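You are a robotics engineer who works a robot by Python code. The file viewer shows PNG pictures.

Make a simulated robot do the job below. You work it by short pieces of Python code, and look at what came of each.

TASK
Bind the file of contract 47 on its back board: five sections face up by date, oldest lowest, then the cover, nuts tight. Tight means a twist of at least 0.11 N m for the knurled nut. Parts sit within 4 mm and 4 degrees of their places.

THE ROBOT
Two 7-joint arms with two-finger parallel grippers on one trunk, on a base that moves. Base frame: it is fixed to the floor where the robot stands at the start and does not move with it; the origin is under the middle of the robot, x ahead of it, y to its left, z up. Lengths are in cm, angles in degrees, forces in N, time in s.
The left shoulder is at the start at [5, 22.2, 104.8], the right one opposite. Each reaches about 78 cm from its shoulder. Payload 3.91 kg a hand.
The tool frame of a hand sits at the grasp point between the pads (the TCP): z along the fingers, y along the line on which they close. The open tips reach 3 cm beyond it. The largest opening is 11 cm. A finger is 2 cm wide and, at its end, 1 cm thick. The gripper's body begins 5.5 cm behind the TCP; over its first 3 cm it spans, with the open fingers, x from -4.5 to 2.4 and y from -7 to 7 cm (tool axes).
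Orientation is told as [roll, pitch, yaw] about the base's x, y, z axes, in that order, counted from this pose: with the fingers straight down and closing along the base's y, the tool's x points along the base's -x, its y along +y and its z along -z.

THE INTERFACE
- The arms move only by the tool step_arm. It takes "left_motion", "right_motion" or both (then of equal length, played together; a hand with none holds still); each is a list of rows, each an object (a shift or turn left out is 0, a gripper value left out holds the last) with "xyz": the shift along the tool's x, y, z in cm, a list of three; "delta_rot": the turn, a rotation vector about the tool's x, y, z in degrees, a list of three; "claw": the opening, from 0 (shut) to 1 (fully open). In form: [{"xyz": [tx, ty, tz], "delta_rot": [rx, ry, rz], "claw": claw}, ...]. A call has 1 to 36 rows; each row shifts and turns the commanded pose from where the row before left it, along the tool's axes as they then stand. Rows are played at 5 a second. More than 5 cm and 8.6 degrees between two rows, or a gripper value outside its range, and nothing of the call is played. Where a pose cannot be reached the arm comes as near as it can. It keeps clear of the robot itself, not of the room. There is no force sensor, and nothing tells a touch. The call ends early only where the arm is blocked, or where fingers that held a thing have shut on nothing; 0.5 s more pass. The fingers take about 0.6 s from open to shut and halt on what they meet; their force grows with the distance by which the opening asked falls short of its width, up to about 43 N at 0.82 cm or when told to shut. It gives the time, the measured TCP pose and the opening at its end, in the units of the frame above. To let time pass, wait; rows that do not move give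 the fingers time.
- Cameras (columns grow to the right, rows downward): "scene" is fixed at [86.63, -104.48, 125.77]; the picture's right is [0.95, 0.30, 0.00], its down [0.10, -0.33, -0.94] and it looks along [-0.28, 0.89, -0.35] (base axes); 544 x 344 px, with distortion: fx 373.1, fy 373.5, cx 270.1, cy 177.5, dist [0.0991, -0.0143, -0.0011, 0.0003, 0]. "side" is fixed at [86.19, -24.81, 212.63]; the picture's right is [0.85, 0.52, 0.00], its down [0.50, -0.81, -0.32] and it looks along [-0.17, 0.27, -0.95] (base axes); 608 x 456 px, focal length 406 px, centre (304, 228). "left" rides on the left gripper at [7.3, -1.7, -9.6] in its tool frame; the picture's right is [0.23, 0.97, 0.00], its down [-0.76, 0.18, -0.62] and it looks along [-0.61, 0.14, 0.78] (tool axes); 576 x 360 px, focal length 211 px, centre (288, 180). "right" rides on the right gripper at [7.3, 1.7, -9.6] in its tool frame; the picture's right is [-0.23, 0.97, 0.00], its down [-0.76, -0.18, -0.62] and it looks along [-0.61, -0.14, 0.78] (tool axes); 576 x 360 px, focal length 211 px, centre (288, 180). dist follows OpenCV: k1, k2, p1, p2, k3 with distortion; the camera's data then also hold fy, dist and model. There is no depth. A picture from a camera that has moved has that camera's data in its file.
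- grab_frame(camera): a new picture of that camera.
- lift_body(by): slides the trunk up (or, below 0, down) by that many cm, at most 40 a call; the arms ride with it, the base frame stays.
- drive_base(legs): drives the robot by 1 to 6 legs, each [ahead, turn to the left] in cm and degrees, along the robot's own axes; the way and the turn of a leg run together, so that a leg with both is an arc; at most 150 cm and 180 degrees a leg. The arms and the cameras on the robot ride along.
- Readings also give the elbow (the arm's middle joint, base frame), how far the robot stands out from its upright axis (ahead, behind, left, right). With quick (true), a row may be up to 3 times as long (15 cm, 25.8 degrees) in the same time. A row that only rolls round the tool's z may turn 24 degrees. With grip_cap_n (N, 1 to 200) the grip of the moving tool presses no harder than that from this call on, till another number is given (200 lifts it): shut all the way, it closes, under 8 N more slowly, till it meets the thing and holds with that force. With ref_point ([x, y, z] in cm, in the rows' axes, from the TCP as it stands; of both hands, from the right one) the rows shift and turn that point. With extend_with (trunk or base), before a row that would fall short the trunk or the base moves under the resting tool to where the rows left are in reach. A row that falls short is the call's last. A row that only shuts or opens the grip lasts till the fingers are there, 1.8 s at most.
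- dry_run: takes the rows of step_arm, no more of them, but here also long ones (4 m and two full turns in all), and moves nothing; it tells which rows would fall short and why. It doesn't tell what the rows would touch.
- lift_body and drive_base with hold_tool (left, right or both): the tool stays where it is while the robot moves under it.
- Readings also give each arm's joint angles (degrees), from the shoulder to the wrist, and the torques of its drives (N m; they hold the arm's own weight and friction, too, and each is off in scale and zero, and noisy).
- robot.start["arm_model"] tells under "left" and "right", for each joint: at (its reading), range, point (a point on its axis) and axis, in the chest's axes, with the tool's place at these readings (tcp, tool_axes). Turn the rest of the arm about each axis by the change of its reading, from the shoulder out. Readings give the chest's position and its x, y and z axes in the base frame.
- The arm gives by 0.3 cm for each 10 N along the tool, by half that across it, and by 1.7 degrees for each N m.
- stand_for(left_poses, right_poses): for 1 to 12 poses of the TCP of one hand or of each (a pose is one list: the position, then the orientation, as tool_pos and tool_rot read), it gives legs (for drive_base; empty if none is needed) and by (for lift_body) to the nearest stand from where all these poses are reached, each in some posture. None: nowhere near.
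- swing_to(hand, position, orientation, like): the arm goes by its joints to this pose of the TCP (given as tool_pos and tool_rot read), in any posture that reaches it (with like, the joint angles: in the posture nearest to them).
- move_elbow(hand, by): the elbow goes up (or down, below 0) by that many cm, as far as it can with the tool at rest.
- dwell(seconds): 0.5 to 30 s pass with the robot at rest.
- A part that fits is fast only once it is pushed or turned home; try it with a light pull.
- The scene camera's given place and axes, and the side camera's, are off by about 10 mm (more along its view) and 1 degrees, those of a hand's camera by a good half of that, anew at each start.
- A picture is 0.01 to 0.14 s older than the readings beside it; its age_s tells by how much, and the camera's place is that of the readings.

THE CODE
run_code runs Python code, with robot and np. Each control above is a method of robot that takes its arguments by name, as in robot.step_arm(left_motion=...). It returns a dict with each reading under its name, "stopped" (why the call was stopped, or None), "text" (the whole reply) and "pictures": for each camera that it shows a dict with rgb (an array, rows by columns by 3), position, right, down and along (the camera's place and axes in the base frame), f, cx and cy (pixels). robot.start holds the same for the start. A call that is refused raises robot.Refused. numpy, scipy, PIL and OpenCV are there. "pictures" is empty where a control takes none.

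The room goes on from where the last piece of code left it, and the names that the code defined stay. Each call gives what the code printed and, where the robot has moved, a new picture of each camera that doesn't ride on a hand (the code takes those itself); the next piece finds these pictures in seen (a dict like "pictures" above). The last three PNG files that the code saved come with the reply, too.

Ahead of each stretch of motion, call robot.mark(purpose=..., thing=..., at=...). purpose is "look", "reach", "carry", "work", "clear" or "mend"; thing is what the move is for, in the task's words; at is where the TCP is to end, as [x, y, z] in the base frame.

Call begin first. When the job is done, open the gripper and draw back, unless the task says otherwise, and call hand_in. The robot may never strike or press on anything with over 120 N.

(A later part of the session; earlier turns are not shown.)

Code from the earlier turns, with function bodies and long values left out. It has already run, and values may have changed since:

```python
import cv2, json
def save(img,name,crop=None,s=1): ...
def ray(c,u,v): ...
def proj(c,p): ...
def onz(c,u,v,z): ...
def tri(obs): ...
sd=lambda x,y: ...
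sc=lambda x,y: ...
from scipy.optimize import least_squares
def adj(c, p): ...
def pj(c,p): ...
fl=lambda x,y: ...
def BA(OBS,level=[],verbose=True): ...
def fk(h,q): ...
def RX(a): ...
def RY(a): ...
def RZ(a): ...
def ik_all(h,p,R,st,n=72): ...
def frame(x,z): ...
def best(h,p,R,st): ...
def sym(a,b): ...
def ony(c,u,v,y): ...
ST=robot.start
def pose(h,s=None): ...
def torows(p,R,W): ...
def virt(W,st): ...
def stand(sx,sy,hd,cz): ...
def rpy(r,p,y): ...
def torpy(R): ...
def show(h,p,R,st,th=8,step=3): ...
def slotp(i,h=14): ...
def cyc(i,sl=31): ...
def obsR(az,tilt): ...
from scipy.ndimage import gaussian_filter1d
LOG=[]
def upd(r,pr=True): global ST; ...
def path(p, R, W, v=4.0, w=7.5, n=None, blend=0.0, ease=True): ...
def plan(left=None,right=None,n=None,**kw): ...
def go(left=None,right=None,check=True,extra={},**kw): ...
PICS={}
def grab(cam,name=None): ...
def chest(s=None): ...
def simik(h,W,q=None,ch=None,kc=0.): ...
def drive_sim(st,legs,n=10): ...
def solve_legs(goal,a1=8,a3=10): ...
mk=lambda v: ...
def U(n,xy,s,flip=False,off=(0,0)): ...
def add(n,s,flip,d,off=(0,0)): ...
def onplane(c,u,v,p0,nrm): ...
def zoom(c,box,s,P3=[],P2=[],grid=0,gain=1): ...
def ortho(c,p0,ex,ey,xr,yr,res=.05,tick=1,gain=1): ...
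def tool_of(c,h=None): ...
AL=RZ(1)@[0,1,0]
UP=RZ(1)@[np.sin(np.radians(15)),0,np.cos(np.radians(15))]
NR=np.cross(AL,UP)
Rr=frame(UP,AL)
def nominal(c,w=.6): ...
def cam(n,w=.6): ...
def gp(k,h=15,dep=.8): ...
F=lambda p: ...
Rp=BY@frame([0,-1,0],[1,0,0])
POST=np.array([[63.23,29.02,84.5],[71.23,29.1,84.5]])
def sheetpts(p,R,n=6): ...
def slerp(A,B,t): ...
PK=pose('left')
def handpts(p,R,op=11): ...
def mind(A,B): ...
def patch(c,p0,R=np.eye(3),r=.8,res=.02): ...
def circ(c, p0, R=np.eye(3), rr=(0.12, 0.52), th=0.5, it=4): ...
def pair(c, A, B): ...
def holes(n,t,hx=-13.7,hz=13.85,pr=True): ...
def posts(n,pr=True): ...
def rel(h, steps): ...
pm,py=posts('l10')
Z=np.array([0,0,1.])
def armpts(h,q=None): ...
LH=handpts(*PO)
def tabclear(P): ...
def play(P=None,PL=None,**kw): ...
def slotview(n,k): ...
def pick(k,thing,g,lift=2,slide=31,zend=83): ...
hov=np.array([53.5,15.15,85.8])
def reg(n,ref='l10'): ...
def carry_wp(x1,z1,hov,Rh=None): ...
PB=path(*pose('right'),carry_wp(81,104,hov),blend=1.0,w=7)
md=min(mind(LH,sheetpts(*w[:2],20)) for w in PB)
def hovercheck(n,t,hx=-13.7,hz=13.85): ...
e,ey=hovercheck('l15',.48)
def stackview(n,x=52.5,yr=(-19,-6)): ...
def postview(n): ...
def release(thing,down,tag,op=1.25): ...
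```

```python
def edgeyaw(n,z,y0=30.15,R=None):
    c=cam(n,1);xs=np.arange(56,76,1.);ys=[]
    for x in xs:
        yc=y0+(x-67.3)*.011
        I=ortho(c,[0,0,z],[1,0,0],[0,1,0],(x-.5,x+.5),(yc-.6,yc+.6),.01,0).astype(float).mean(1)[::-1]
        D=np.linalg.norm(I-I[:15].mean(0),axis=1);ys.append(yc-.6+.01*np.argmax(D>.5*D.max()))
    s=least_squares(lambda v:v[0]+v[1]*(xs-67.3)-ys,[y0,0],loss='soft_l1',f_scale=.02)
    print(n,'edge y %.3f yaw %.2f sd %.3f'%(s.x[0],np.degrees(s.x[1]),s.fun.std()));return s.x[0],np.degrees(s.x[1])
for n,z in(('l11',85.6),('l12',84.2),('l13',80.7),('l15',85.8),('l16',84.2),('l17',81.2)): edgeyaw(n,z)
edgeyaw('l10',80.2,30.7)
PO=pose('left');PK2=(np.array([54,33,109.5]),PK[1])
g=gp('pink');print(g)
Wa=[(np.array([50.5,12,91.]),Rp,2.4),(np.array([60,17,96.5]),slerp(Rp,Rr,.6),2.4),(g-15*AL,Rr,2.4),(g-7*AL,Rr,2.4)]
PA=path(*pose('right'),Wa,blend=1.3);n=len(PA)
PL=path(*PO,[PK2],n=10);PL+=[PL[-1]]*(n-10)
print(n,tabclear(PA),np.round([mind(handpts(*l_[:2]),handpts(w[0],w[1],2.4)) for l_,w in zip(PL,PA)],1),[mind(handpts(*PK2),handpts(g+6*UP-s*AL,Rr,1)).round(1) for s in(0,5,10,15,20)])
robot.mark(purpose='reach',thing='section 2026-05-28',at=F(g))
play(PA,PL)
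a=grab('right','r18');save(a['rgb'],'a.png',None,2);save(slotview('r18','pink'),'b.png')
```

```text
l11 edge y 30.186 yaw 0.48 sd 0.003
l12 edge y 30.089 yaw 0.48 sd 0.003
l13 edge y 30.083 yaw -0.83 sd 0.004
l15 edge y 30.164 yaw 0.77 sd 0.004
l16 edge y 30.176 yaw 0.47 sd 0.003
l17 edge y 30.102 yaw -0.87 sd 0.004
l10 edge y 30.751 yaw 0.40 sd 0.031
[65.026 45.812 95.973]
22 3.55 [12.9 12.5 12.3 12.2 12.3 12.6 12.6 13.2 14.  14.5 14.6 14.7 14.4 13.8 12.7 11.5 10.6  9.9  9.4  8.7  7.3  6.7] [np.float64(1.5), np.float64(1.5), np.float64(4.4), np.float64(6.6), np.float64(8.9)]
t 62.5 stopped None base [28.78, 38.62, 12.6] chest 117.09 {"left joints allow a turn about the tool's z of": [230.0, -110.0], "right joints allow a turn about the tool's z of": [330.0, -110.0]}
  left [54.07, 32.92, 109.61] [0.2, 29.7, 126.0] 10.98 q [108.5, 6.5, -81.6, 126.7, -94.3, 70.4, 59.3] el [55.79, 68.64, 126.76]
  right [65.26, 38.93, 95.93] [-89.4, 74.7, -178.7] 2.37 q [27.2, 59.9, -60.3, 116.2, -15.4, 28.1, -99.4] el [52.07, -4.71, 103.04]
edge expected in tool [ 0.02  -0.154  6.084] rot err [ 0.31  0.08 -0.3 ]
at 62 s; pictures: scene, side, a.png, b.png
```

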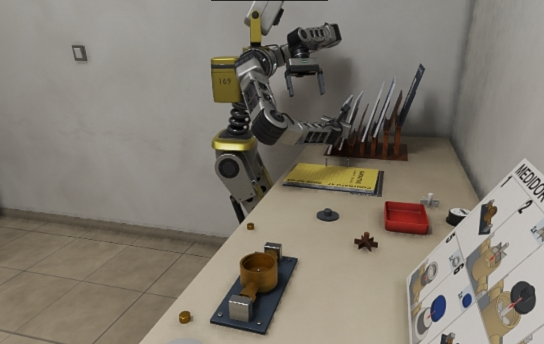

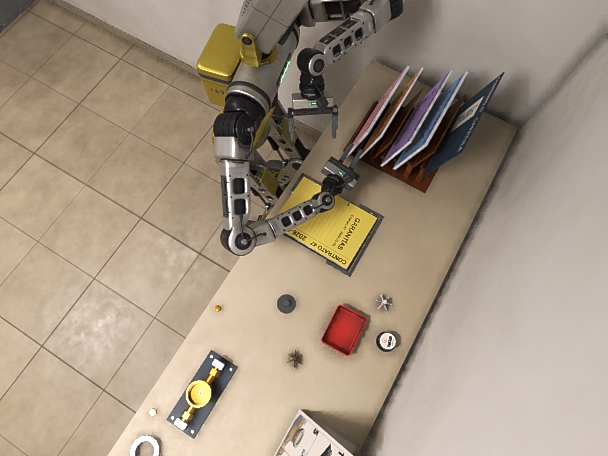

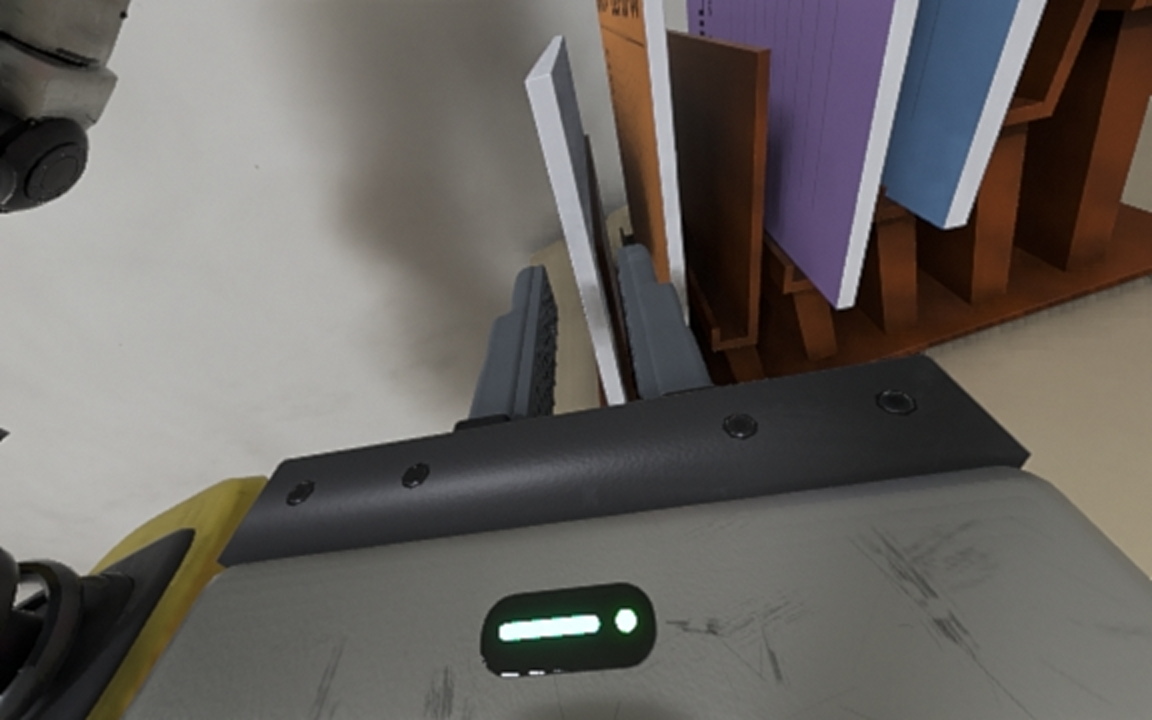

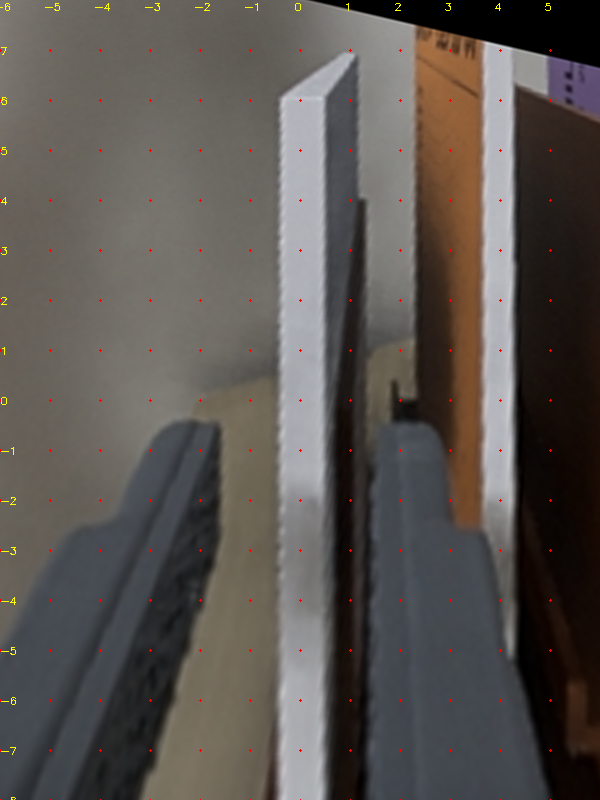

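```python
g=gp('pink')+.05*UP+.04*NR
pick('pink','section 2026-05-28',g,lift=5.2,zend=83.7)
print(ST['right_joint torques'])
```

```text
t 64.3 stopped None base [28.78, 38.62, 12.6] chest 117.01 {"right joints allow a turn about the tool's z of": [340.0, -120.0]}
  left [54.07, 32.92, 109.61] [0.3, 29.7, 126.0] 10.98 q [108.5, 6.5, -81.5, 126.7, -94.2, 70.4, 59.3] el [55.79, 68.64, 126.76]
  right [64.99, 45.71, 96.04] [-89.9, 75.1, -179.0] 0.88 q [36.4, 49.0, -69.5, 113.9, -19.0, 18.4, -96.5] el [56.0, -0.32, 100.77]
opening 0.88
t 67.6 stopped None base [28.78, 38.62, 12.6] chest 117.05 {"right joints allow a turn about the tool's z of": [330.0, -60.0]}
  left [54.1, 32.93, 109.6] [0.3, 29.7, 126.0] 10.98 q [108.5, 6.5, -81.6, 126.7, -94.3, 70.4, 59.3] el [55.79, 68.64, 126.76]
  right [66.93, 14.57, 101.15] [-88.4, 75.0, -177.3] 0.88 q [19.2, 96.4, -56.9, 103.1, 10.7, 73.0, -114.8] el [45.67, -11.1, 118.86]
[5.51, 8.77, 6.11, 0.62, 1.58, 1.54, 0.02]
at 68 s; pictures: scene, side, a.png
```

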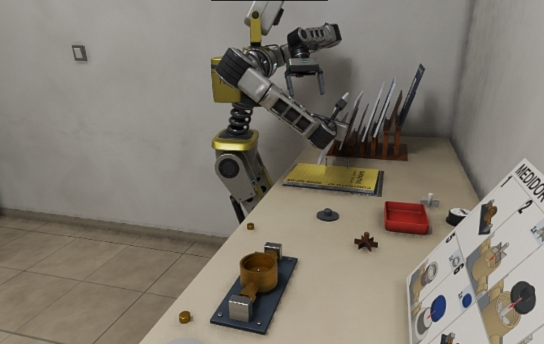

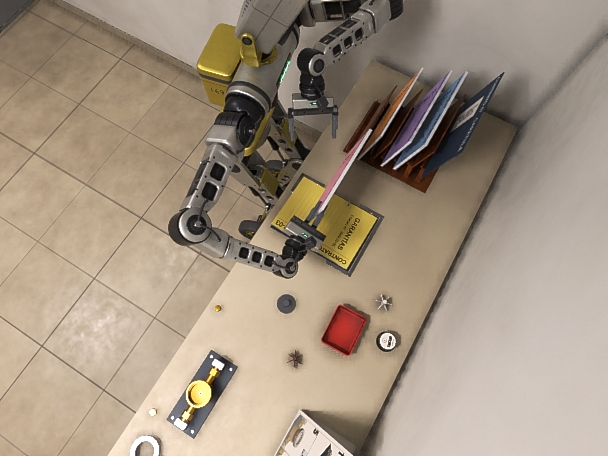

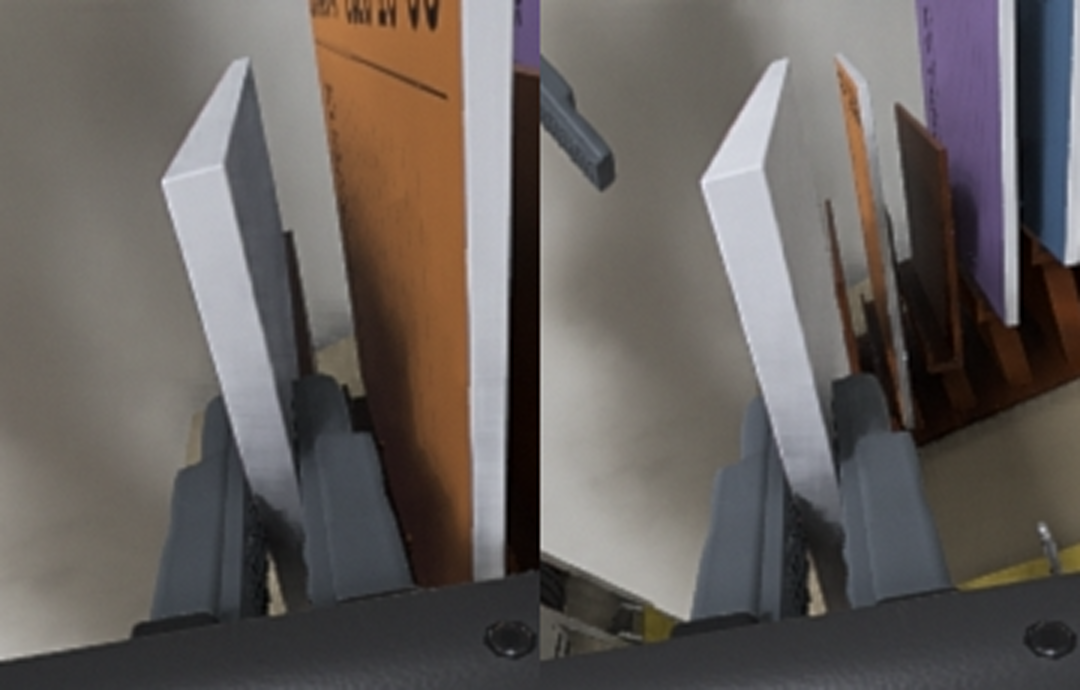

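```python
hov=np.array([53.45,15.25,86.15])
W2=[(np.array([66,10.5,101]),slerp(Rr,Rp,.15)),(np.array([60,9,95.5]),slerp(Rr,Rp,.7)),(np.array([53,11,88.8]),Rp),(hov,Rp)]
PR=path(*pose('right'),W2,blend=1.0,w=6.5);n=len(PR)
PL=[pose('left')]*(n-10)+path(*pose('left'),[PO],n=10)
md=[round(mind(handpts(*l_[:2]),sheetpts(*r_[:2],20)),1) for l_,r_ in zip(PL,PR)]
print(n,np.array(md),tabclear(PR),max(sheetpts(*r_[:2])[:,1].max() for r_ in PR),np.round([sheetpts(*r_[:2])[:,2].min() for r_ in PR],1))
assert min(md)>2.2 and tabclear(PR)>.7
play(PR,PL)
e,ey=hovercheck('l19',.88);edgeyaw('l19',pm[2]-e[2])
```

```text
21 [ 7.7  8.4  9.5 10.6 11.6 12.5 13.3 14.  14.7 15.3 15.7 15.3 14.3 12.6 11.   8.8  6.8  5.3  4.4  4.1  4. ] 0.77 43.7630062997424 [86.7 86.8 87.  87.2 87.3 87.4 87.6 87.8 88.1 88.5 88.9 89.4 89.7 89.9 89.8 89.6 89.3 88.8 87.7 86.7 86.1]
t 72.3 stopped None base [28.78, 38.62, 12.6] chest 117.0 {"left joints allow a turn about the tool's z of": [230.0, -160.0], "right joints allow a turn about the tool's z of": [140.0, -20.0]}
  left [63.4, 30.2, 93.37] [-0.5, 25.8, 129.4] 10.98 q [91.6, -2.2, -103.9, 104.9, -113.1, 58.9, 52.1] el [58.45, 64.65, 117.51]
  right [53.08, 15.44, 86.09] [-89.8, -0.6, 91.3] 0.88 q [-8.2, 62.8, -90.7, 123.3, 88.4, 104.6, -149.2] el [42.06, -7.62, 101.68]
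holes [66.814 29.49  86.508] 1.29 [(np.float64(0.588), 0.005), (np.float64(0.6), 0.008)] in tool [-13.739  -0.323  14.048] plane z 86.6247952195908
reg [ 0.04   0.072 -0.089 -0.081]
error (to move) [ 0.389 -0.495 -2.217] yaw -0.6866573450403809 [1.29, 5.84, 1.23, 4.67, -1.86, 1.12, 0.09]
l19 edge y 30.686 yaw 0.82 sd 0.276
at 72 s; pictures: scene, side, a.png
```

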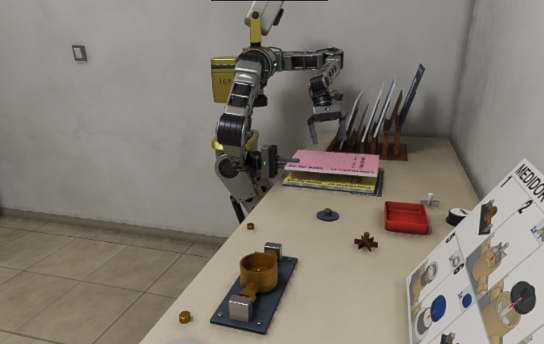

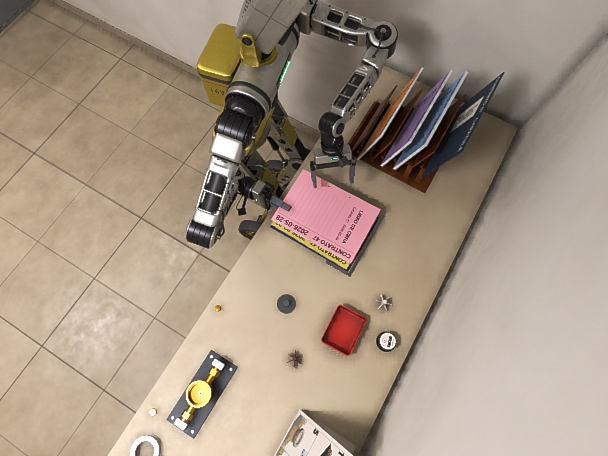

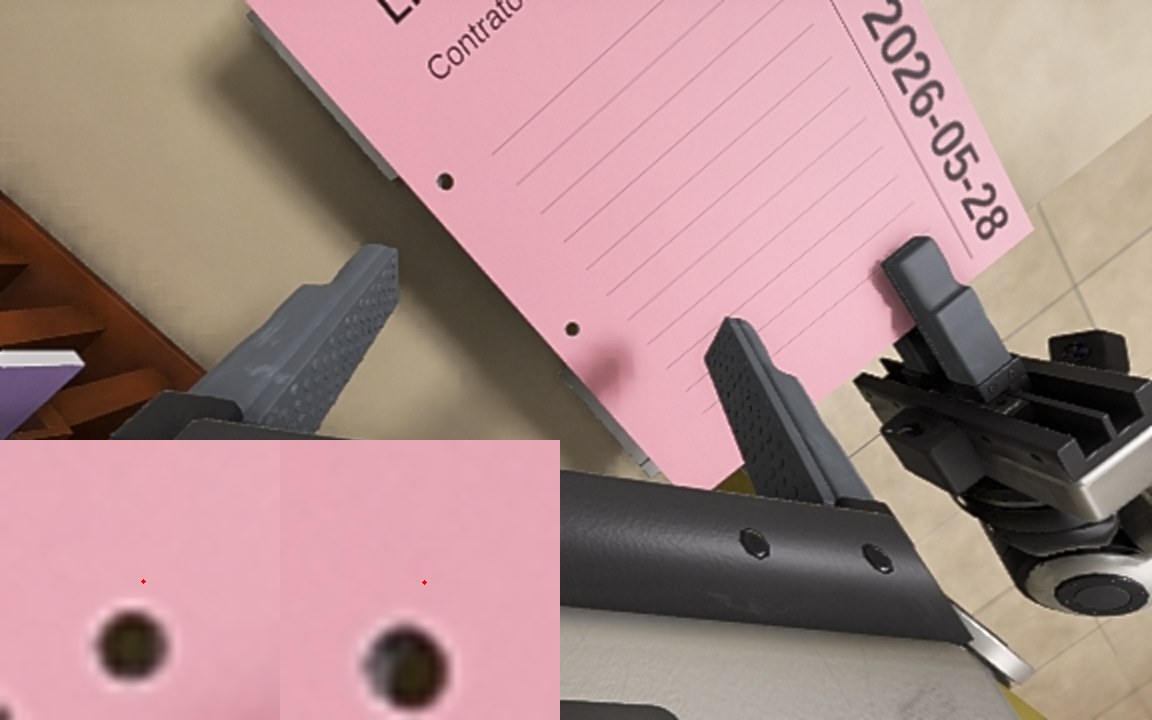

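```python
def nudge(d,yaw=0,roll=0,n=2,hx=-13.7,hz=14.0,more=[]):
    # shift the holes' middle by d, turn about it; then further shifts
    p,R=pose('right');o=np.array([hx,0,hz]);m=p+R@o;W=[]
    for i in range(n):
        t=(i+1)/n;R2=RZ(yaw*t)@RX(roll*t)@R;W.append((m+np.array(d)*t-R2@o,R2))
    q,R2=W[-1];W+=[(q+np.array(s),R2) for s in more]
    return upd(robot.step_arm(right_motion=torows(p,R,W)))
nudge([e[0],e[1]-.03,-.45],yaw=-.7,roll=-.5,n=3)
e,ey=hovercheck('l20',.88);edgeyaw('l20',pm[2]-e[2])
```

```text
t 73.9 stopped None base [28.78, 38.62, 12.6] chest 117.03 {"right joints allow a turn about the tool's z of": [150.0, -20.0]}
  left [63.41, 30.22, 93.41] [-0.5, 25.9, 129.5] 10.98 q [91.6, -2.2, -103.9, 105.0, -113.1, 58.9, 52.2] el [58.04, 64.5, 117.45]
  right [53.47, 15.25, 85.8] [-89.9, -0.1, 90.5] 0.88 q [-11.1, 62.8, -86.7, 122.4, 88.6, 103.4, -148.7] el [41.51, -7.98, 102.18]
holes [67.309 28.851 86.042] 0.51 [(np.float64(0.584), 0.007), (np.float64(0.602), 0.01)] in tool [-13.481  -0.243  13.957] plane z 86.23918946633216
reg [ 0.011  0.032 -0.09  -0.07 ]
error (to move) [-0.101  0.11  -1.751] yaw 0.08399316449135885 [0.48, 6.17, 1.12, 4.83, -1.99, 1.22, 0.09]
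l20 edge y 30.112 yaw 0.49 sd 0.005
at 74 s; pictures: scene, side, a.png
```

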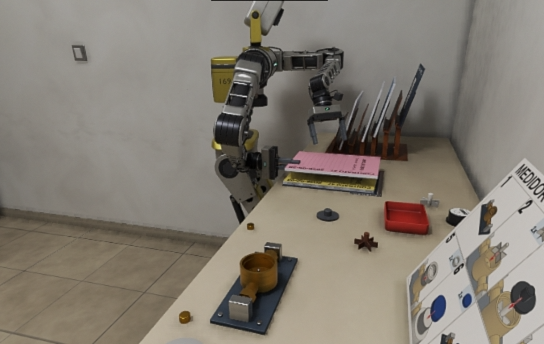

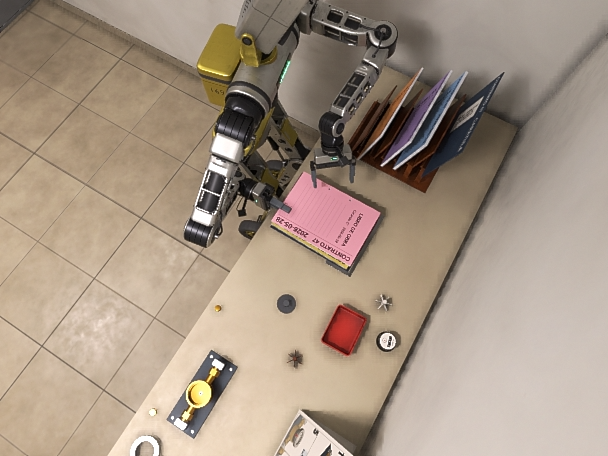

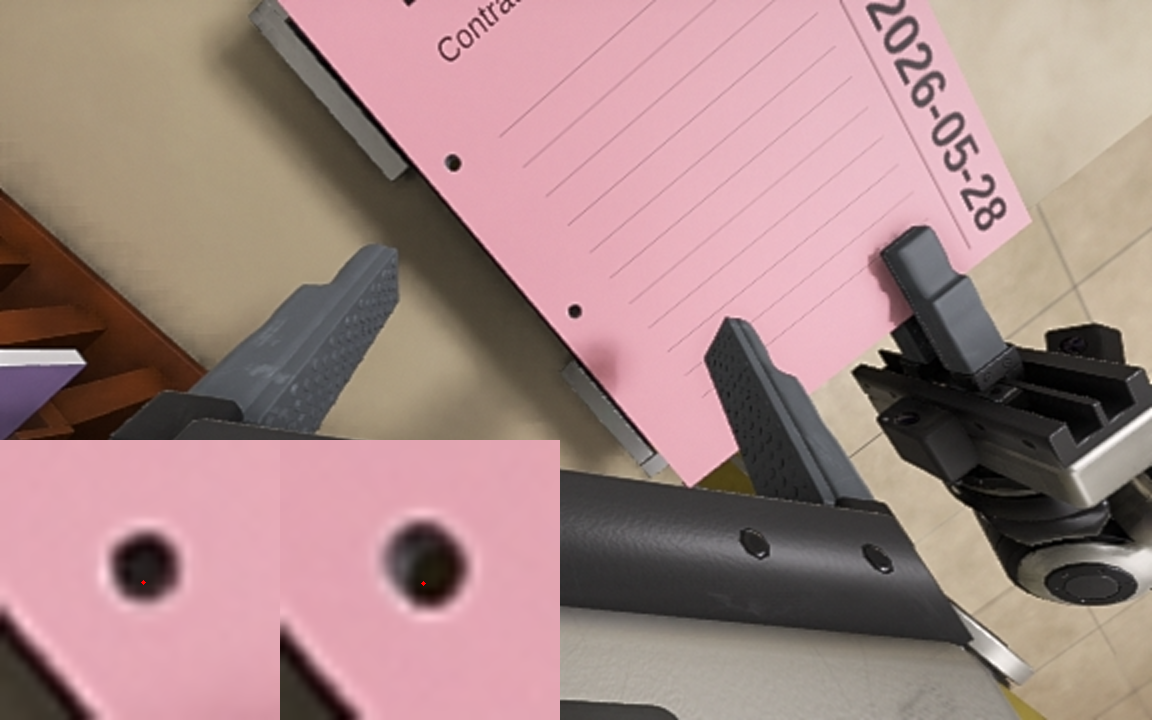

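```python
e=np.array([-.09,.07,0])
upd(robot.step_arm(right_motion=rel('right',[(e-z*Z,) for z in(.15,.5,.85,1.2,1.6)])));print(ST['right_joint torques'])
grab('left','l21');grab('right','r21');save(postview('l21'),'a.png');save(stackview('r21'),'b.png');edgeyaw('l21',84.45);reg('l21');holes('l21',.88)
```

```text
t 75.3 stopped None base [28.78, 38.62, 12.6] chest 117.04 {"right joints allow a turn about the tool's z of": [150.0, -20.0]}
  left [63.38, 30.22, 93.42] [-0.5, 25.9, 129.5] 10.98 q [91.6, -2.2, -103.9, 105.0, -113.2, 58.9, 52.2] el [58.04, 64.5, 117.45]
  right [53.36, 15.24, 84.4] [-91.4, -2.0, 90.4] 0.88 q [-11.0, 60.2, -86.3, 118.1, 88.0, 103.8, -145.2] el [41.2, -7.19, 100.79]
[-0.34, 5.59, -0.23, 2.48, -0.26, -0.18, -0.75]
l21 edge y 30.295 yaw 0.51 sd 0.005
reg [ 0.025  0.048 -0.081 -0.065]
holes [67.212 28.949 85.655] 0.33 [(np.float64(0.596), 0.006), (np.float64(0.597), 0.011)] in tool [-13.648  -0.438  13.962] plane z 85.6568170745073
at 75 s; pictures: scene, side, a.png, b.png
```

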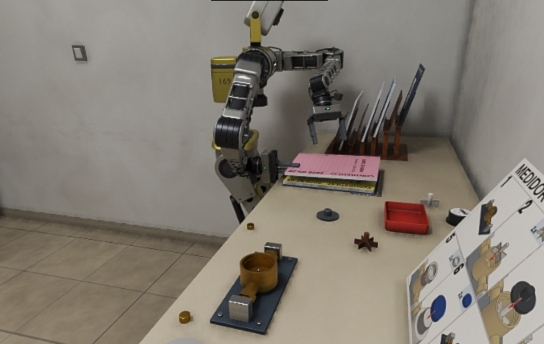

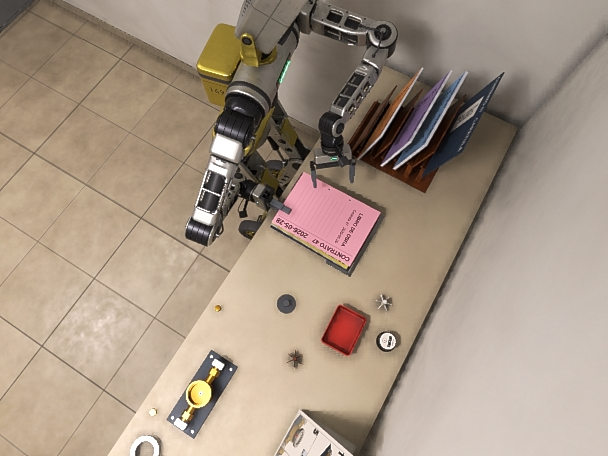

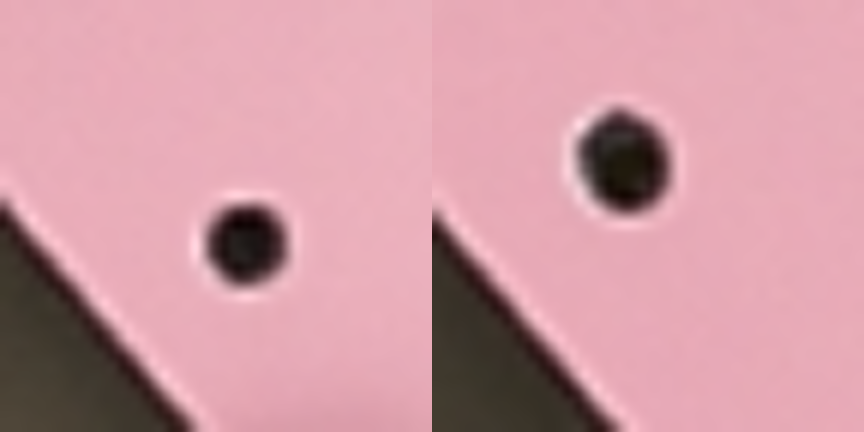

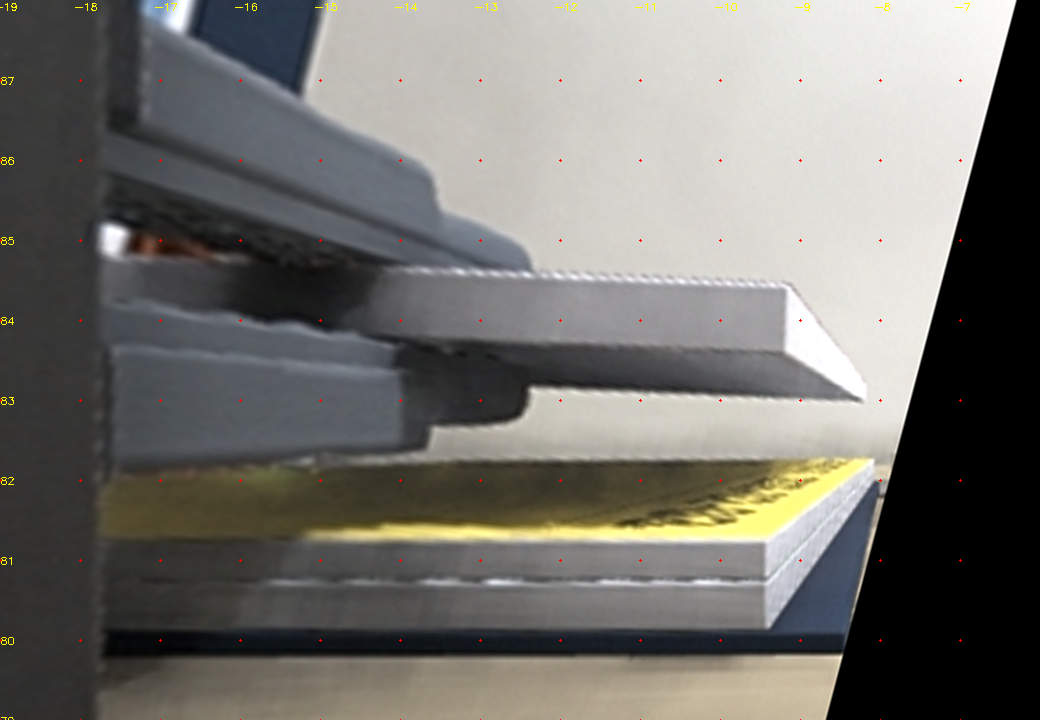

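```python
def enh(im,g=.5): return (255*(im/255.)**g).astype(np.uint8)
rows_=[]
for n,z in(('l10',84.5),('l13',84.5),('l17',84.5),('l20',84.8),('l21',84.8)):
    o=reg(n);rows_.append(np.vstack([enh(ortho(cam(n,1),[pm[0]+o[0]+s*4,pm[1]+o[1]+s*.042,z],[1,0,0],[0,1,0],(-.7,.7),(-.7,.7),.005,.5)) for s in(-1,1)]))
save(np.hstack(rows_),'a.png')
rows_=[]
for n,z in(('l11',84.8),('l12',84.5),('l15',84.8),('l16',84.5)):
    o=reg(n);rows_.append(np.vstack([enh(ortho(cam(n,1),[pm[0]+o[0]+s*4,pm[1]+o[1]+s*.042,z],[1,0,0],[0,1,0],(-.7,.7),(-.7,.7),.005,.5)) for s in(-1,1)]))
save(np.hstack(rows_),'b.png')
save(np.vstack([enh(ortho(cam(n,1),[0,0,80.25],[1,0,0],[0,1,0],(50,86),(27,33),.025),.7) for n in('l10','l13','l17','l21')]),'c.png')
```

```text
reg [0. 0. 0. 0.]
reg [-0.142 -0.112 -0.079  0.039]
reg [-0.122 -0.111 -0.08  -0.013]
reg [ 0.011  0.032 -0.09  -0.07 ]
reg [ 0.025  0.048 -0.081 -0.065]
reg [ 0.008  0.007 -0.039 -0.015]
reg [-0.046 -0.061 -0.003 -0.022]
reg [-0.04  -0.054 -0.018 -0.042]
reg [-0.032 -0.046  0.015 -0.02 ]
at 75 s; pictures: a.png, b.png, c.png
```

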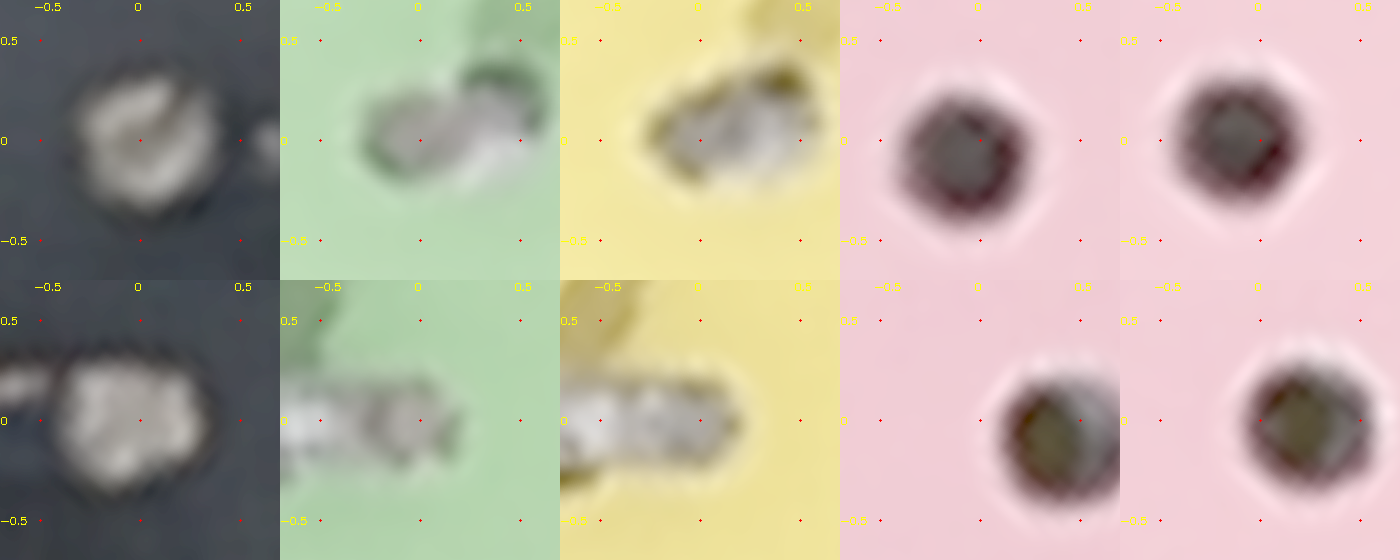

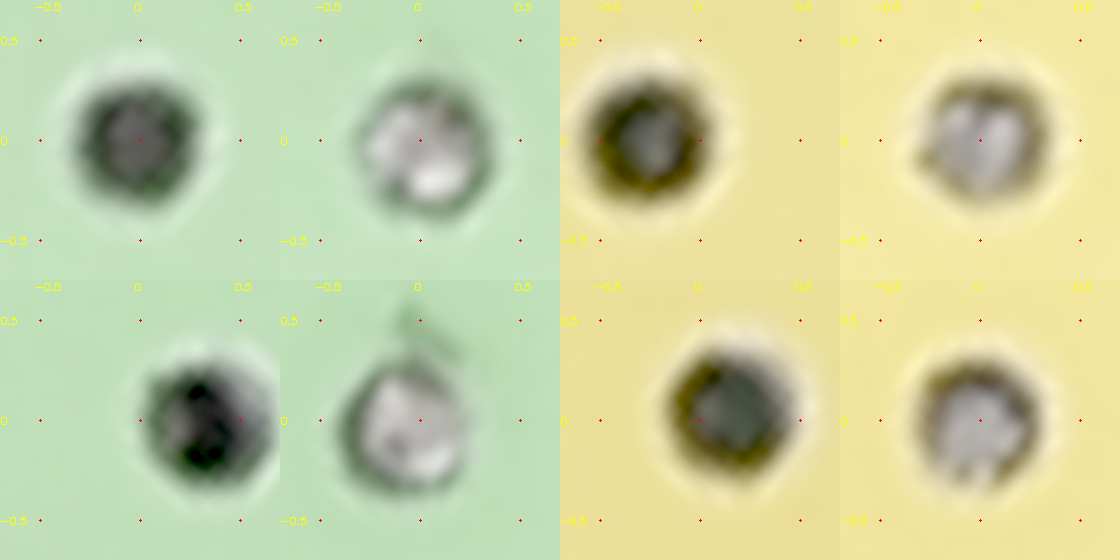

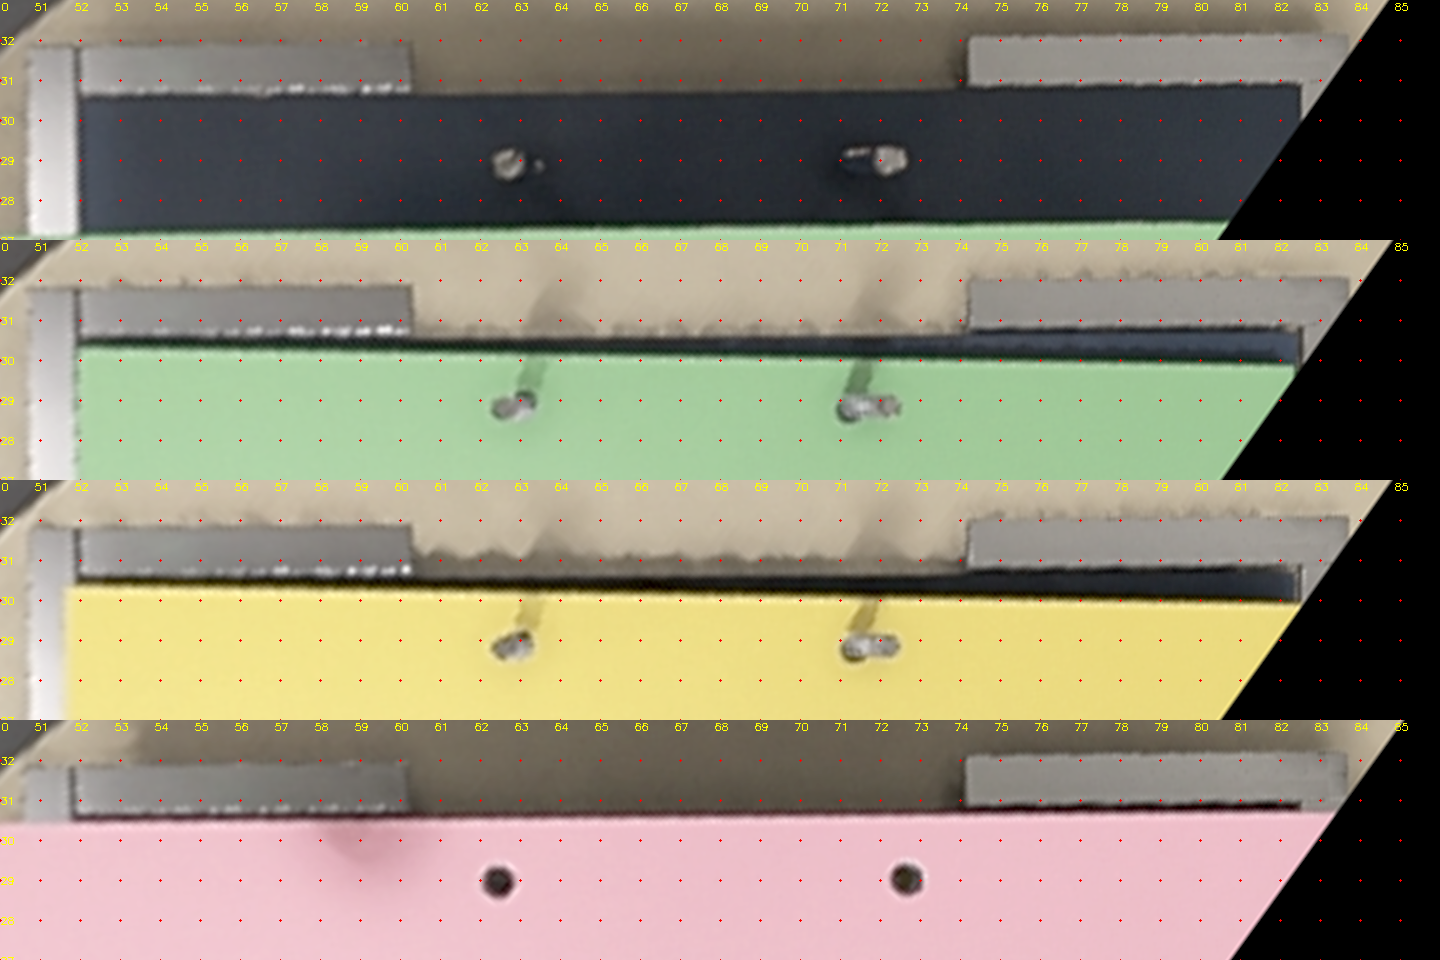

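```python
def edge1(c,ax,rg,oth,z=80.25):
    I=ortho(c,[0,0,z],RZ(.5)[:,0],RZ(.5)[:,1],*((oth,rg) if ax else (rg,oth)),.01,0).astype(float)
    pr=I.mean(1)[::-1] if ax else I.mean(0);g_=np.linalg.norm(gaussian_filter1d(pr,3,axis=0,order=1),axis=1);i=g_[8:-8].argmax()+8
    w=np.clip(g_-.6*g_[i],0,None);w[:max(i-15,0)]=0;w[i+15:]=0
    return rg[0]+.01*(w@np.arange(len(w)))/w.sum()
for n,z in(('l10',87),('l11',85.62),('l12',84.2),('l13',80.7),('l15',85.79),('l16',84.25),('l17',81.2),('l20',86.04),('l21',85.65)):
    c=cam(n,1)
    v=[edge1(c,1,(31.0,31.8),(55,60)),edge1(c,1,(31.0,31.8),(75,80)),edge1(c,0,(60.1,61.0),(30.6,31.1)),edge1(c,0,(74.0,74.9),(30.6,31.1)),edge1(c,1,(29.2,29.9),(63,72),z)]
    print(n,np.round(v,3),'bracket mid',np.round([(v[2]+v[3])/2,(v[0]+v[1])/2],3),'sheet-bracket',round(v[4]-(v[0]+v[1])/2,3),c['position'])
for s in LOG[-12:]: print(s['time'],s['right_tool_pos'],s['right_tool_rot'],s['right_joint torques'])
o,B=chest();p,R,Ps,As=fk('right',ST['right_joint angles'])
for zt in(10,18):
    q=p+R@[-13.65,0,zt];print(zt,-np.cross(As,q-Ps)@[0,0,6.5]/100)
print(np.array(LOG[-1]['right_joint torques'])-LOG[-2]['right_joint torques'])
```

```text
l10 [31.375 31.436 60.485 74.481 29.608] bracket mid [67.483 31.406] sheet-bracket -1.798 [ 66.345  28.817 105.128]
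l11 [31.416 31.439 60.494 74.484 29.575] bracket mid [67.489 31.428] sheet-bracket -1.853 [ 66.345  28.817 105.128]
l12 [31.34  31.377 60.495 74.478 29.479] bracket mid [67.486 31.358] sheet-bracket -1.879 [ 66.385  28.757 105.188]
l13 [31.393 31.439 60.614 74.422 29.47 ] bracket mid [67.518 31.416] sheet-bracket -1.946 [ 66.365  28.757 105.188]
l15 [31.373 31.38  60.494 74.455 29.556] bracket mid [67.475 31.376] sheet-bracket -1.82 [ 66.385  28.777 105.188]
l16 [31.369 31.381 60.5   74.487 29.561] bracket mid [67.494 31.375] sheet-bracket -1.814 [ 66.375  28.777 105.178]
l17 [31.398 31.462 60.618 74.424 29.493] bracket mid [67.521 31.43 ] sheet-bracket -1.937 [ 66.365  28.797 105.208]
l20 [31.398 31.466 60.426 74.427 29.503] bracket mid [67.427 31.432] sheet-bracket -1.929 [ 66.085  28.824 105.333]
l21 [31.407 31.471 60.394 74.419 29.601] bracket mid [67.406 31.439] sheet-bracket -1.838 [ 66.055  28.824 105.343]
45.6 [87.16, 46.07, 105.83] [-89.0, 75.1, -177.8] [14.62, 2.21, 5.63, 1.43, 0.59, -0.63, -0.03]
48.8 [87.9, 14.87, 107.78] [-89.0, 74.9, -178.4] [12.91, 4.09, 5.78, 1.8, 1.67, -0.04, -0.01]
53.5 [53.34, 15.27, 85.57] [-89.9, -0.5, 91.4] [0.01, 5.72, 0.76, 4.08, -1.5, 1.01, 0.03]
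54.9 [53.51, 15.36, 84.16] [-90.0, -0.4, 91.0] [-0.08, 5.29, 0.68, 4.27, -1.41, 0.81, -0.01]
55.8 [53.43, 15.31, 83.24] [-91.3, -2.2, 91.2] [-0.1, 5.39, -0.23, 2.28, 0.08, -0.47, -0.8]
57.6 [48.43, 15.44, 82.73] [-90.3, -0.5, 91.0] [-2.51, 4.46, -0.75, 3.66, -0.87, 0.63, -0.07]
62.5 [65.26, 38.93, 95.93] [-89.4, 74.7, -178.7] [6.59, 4.71, 5.07, 3.54, 0.45, 0.36, -0.07]
64.3 [64.99, 45.71, 96.04] [-89.9, 75.1, -179.0] [7.73, 2.72, 5.18, 3.66, 0.22, 0.24, -0.09]
67.6 [66.93, 14.57, 101.15] [-88.4, 75.0, -177.3] [5.51, 8.77, 6.11, 0.62, 1.58, 1.54, 0.02]
72.3 [53.08, 15.44, 86.09] [-89.8, -0.6, 91.3] [1.29, 5.84, 1.23, 4.67, -1.86, 1.12, 0.09]
73.9 [53.47, 15.25, 85.8] [-89.9, -0.1, 90.5] [0.48, 6.17, 1.12, 4.83, -1.99, 1.22, 0.09]
75.3 [53.36, 15.24, 84.4] [-91.4, -2.0, 90.4] [-0.34, 5.59, -0.23, 2.48, -0.26, -0.18, -0.75]
10 [-1.732  0.355 -1.469 -2.018  1.739 -1.037 -0.887]
18 [-2.24   0.245 -1.92  -1.924  2.163 -1.318 -0.887]
[-0.82 -0.58 -1.35 -2.35  1.73 -1.4  -0.84]
at 75 s; pictures: none, as the robot has not moved
```

```python
p,R=pose('right')
robot.mark(purpose='mend',thing='section 2026-05-28',at=F(p+[0,-.1,-.6]))
upd(robot.step_arm(right_motion=rel('right',[([0,0,.6],),([0,-.03,1.15],),([-.02,-.07,1.4],)])));print(ST['right_joint torques'])
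def align(n,t,hx=-13.7,hz=13.9,m=1.2,ztop=None):
    if n not in PICS: grab('left',n)
    c=cam(n,1);hm,hy=holes(n,t,hx,hz);z=ztop or hm[2]
    v=[edge1(c,1,(31.0,31.8),(55,60)),edge1(c,1,(31.0,31.8),(75,80)),edge1(c,0,(60.0,61.0),(30.75,31.2)),edge1(c,0,(74.0,75.0),(30.75,31.2))]
    ye=hm[1]-.587+m;E=[edge1(c,1,(ye-.4,ye+.4),xr,z) for xr in((59,63),(71.9,75.9))]
    bx,by=(v[2]+v[3])/2,(v[0]+v[1])/2
    ex=(bx-.21)-hm[0];ey1=(by-1.895+m-1.2)-np.mean(E);ey2=(by-2.53)-hm[1]
    yaw=np.degrees((v[1]-v[0])/20-(E[1]-E[0])/12.9)-.08
    print(n,'move x %.3f y %.3f (edge) %.3f (holes) yaw %.2f top z %.2f'%(ex,ey1,ey2,yaw,hm[2]),np.round(v,2))
    return np.array([ex,(ey1+ey2)/2,0]),yaw,hm[2]
for n,t in(('l11',.56),('l12',.56),('l15',.48),('l16',.48),('l20',.88),('l21',.88)): align(n,t)
e,yw,zt=align('l22',.88);save(postview('l22'),'a.png')
```

```text
t 76.1 stopped None base [28.78, 38.62, 12.6] chest 117.02 {"right joints allow a turn about the tool's z of": [150.0, -20.0]}
  left [63.41, 30.22, 93.42] [-0.5, 25.9, 129.5] 10.98 q [91.6, -2.2, -103.9, 105.0, -113.1, 58.9, 52.2] el [58.04, 64.5, 117.45]
  right [53.19, 15.15, 85.4] [-89.8, 0.0, 90.0] 0.88 q [-11.6, 62.2, -86.2, 122.0, 88.6, 103.6, -148.9] el [41.39, -7.78, 101.34]
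[0.47, 6.05, 1.24, 4.57, -2.04, 1.26, 0.15]
holes [67.375 28.915 85.621] 0.47 [(np.float64(0.573), 0.011), (np.float64(0.562), 0.017)] in tool [-13.577  -0.027  14.   ] plane z 85.87379226842948
l11 move x -0.101 y -0.043 (edge) -0.017 (holes) yaw -0.00 top z 85.62 [31.42 31.44 60.48 74.48]
holes [67.262 28.84  84.247] 0.56 [(np.float64(0.71), 0.013), (np.float64(0.692), 0.052)] in tool [-13.562  -0.149  13.937] plane z 84.37834631702594
l12 move x 0.009 y -0.011 (edge) -0.011 (holes) yaw 0.04 top z 84.25 [31.34 31.38 60.48 74.48]
holes [67.164 28.896 85.794] 0.81 [(np.float64(0.585), 0.009), (np.float64(0.581), 0.008)] in tool [-13.286  -0.133  14.152] plane z 85.90123954826161
l15 move x 0.101 y -0.074 (edge) -0.050 (holes) yaw -0.35 top z 85.79 [31.37 31.38 60.48 74.47]
holes [67.295 28.888 84.398] 0.5 [(np.float64(0.643), 0.014), (np.float64(0.632), 0.01)] in tool [-13.287  -0.145  14.019] plane z 84.49275598206404
l16 move x -0.012 y -0.072 (edge) -0.043 (holes) yaw -0.04 top z 84.40 [31.37 31.38 60.49 74.49]
holes [67.309 28.851 86.046] 0.51 [(np.float64(0.585), 0.007), (np.float64(0.601), 0.01)] in tool [-13.48   -0.247  13.957] plane z 86.23918868892498
l20 move x -0.104 y 0.034 (edge) 0.051 (holes) yaw 0.10 top z 86.05 [31.4  31.47 60.4  74.43]
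holes [67.212 28.949 85.653] 0.32 [(np.float64(0.597), 0.006), (np.float64(0.596), 0.01)] in tool [-13.648  -0.436  13.963] plane z 85.65683007402114
l21 move x -0.022 y -0.060 (edge) -0.041 (holes) yaw 0.08 top z 85.65 [31.41 31.47 60.38 74.42]
holes [67.296 28.792 85.828] -0.05 [(np.float64(0.591), 0.008), (np.float64(0.604), 0.011)] in tool [-13.642  -0.477  14.105] plane z 85.79075460945796
l22 move x -0.090 y 0.101 (edge) 0.112 (holes) yaw 0.59 top z 85.83 [31.4  31.47 60.4  74.43]
at 76 s; pictures: scene, side, a.png
```

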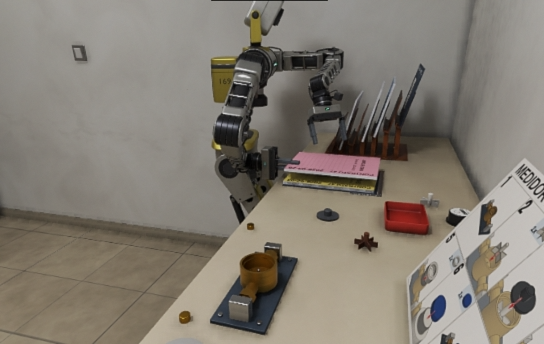

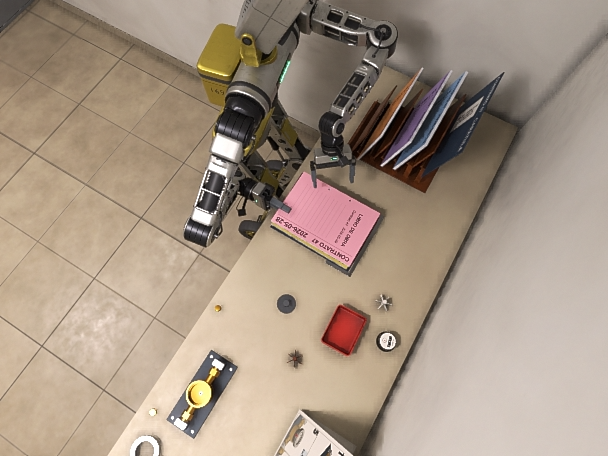

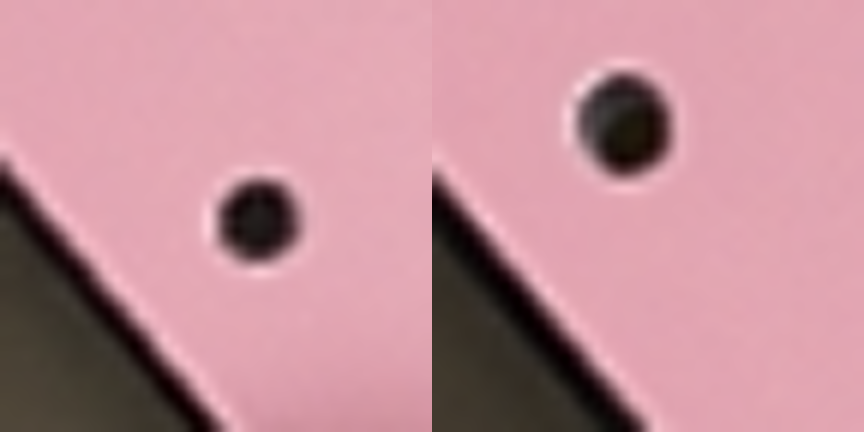

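```python
nudge(e*.7,yaw=yw*.7,n=1,more=[[0,0,-.1],[0,0,-.3],[0,0,-.55]]);print(ST['right_joint torques'])
e,yw,zt=align('l23',.88);save(enh(postview('l23')),'a.png')
```

```text
t 77.2 stopped None base [28.78, 38.62, 12.6] chest 117.03 {"right joints allow a turn about the tool's z of": [160.0, -20.0]}
  left [63.41, 30.22, 93.42] [-0.5, 25.9, 129.5] 10.98 q [91.6, -2.2, -103.9, 105.0, -113.1, 58.9, 52.2] el [58.04, 64.5, 117.45]
  right [53.33, 15.25, 85.01] [-89.8, -0.1, 90.5] 0.88 q [-11.5, 61.8, -86.2, 120.9, 88.7, 103.1, -148.2] el [41.11, -7.5, 101.38]
[1.09, 5.78, 1.21, 4.62, -1.94, 1.15, 0.16]
holes [67.212 28.946 85.291] 0.51 [(np.float64(0.579), 0.007), (np.float64(0.591), 0.009)] in tool [-13.575  -0.306  14.   ] plane z 85.42484794139924
l23 move x 0.004 y -0.063 (edge) -0.042 (holes) yaw 0.08 top z 85.29 [31.4  31.47 60.42 74.44]
at 77 s; pictures: scene, side, a.png
```

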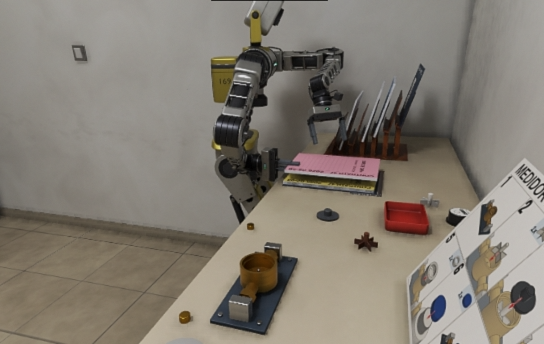

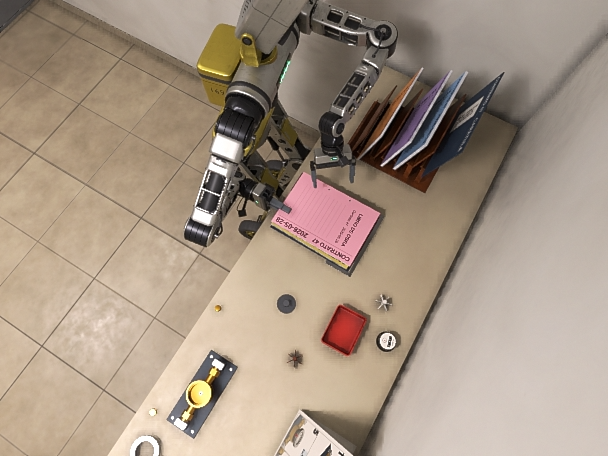

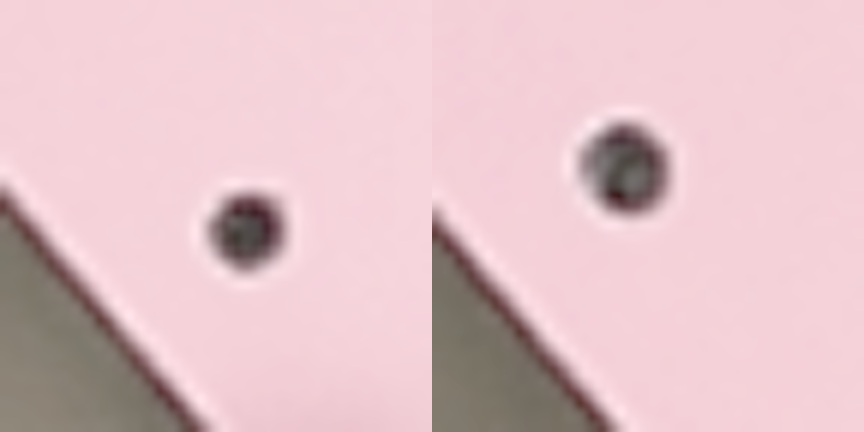

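```python
robot.mark(purpose='carry',thing='section 2026-05-28',at=[53.3,15.2,83.8])
upd(robot.step_arm(right_motion=rel('right',[([0,-.06,-z],) for z in(.2,.45,.7,.95,1.2)])));print(ST['right_joint torques'])
e,yw,zt=align('l24',.88);grab('right','r24');save(postview('l24'),'a.png');save(stackview('r24'),'b.png')
```

```text
t 78.6 stopped None base [28.78, 38.62, 12.6] chest 117.03 {"right joints allow a turn about the tool's z of": [160.0, -20.0]}
  left [63.41, 30.14, 93.34] [-0.5, 25.9, 129.5] 10.98 q [91.6, -2.2, -103.9, 105.0, -113.1, 58.9, 52.2] el [58.04, 64.5, 117.45]
  right [53.34, 15.11, 83.93] [-90.7, -1.4, 90.6] 0.88 q [-11.4, 60.4, -85.8, 117.7, 88.5, 103.1, -145.1] el [41.05, -7.13, 100.95]
[0.81, 5.18, 0.73, 3.1, -0.93, 0.25, -0.51]
holes [67.232 28.771 84.75 ] 0.64 [(np.float64(0.623), 0.007), (np.float64(0.611), 0.009)] in tool [-13.531  -0.318  14.039] plane z 84.8718893621124
l24 move x -0.021 y 0.036 (edge) 0.056 (holes) yaw -0.07 top z 84.75 [31.32 31.39 60.42 74.42]
at 79 s; pictures: scene, side, a.png, b.png
```

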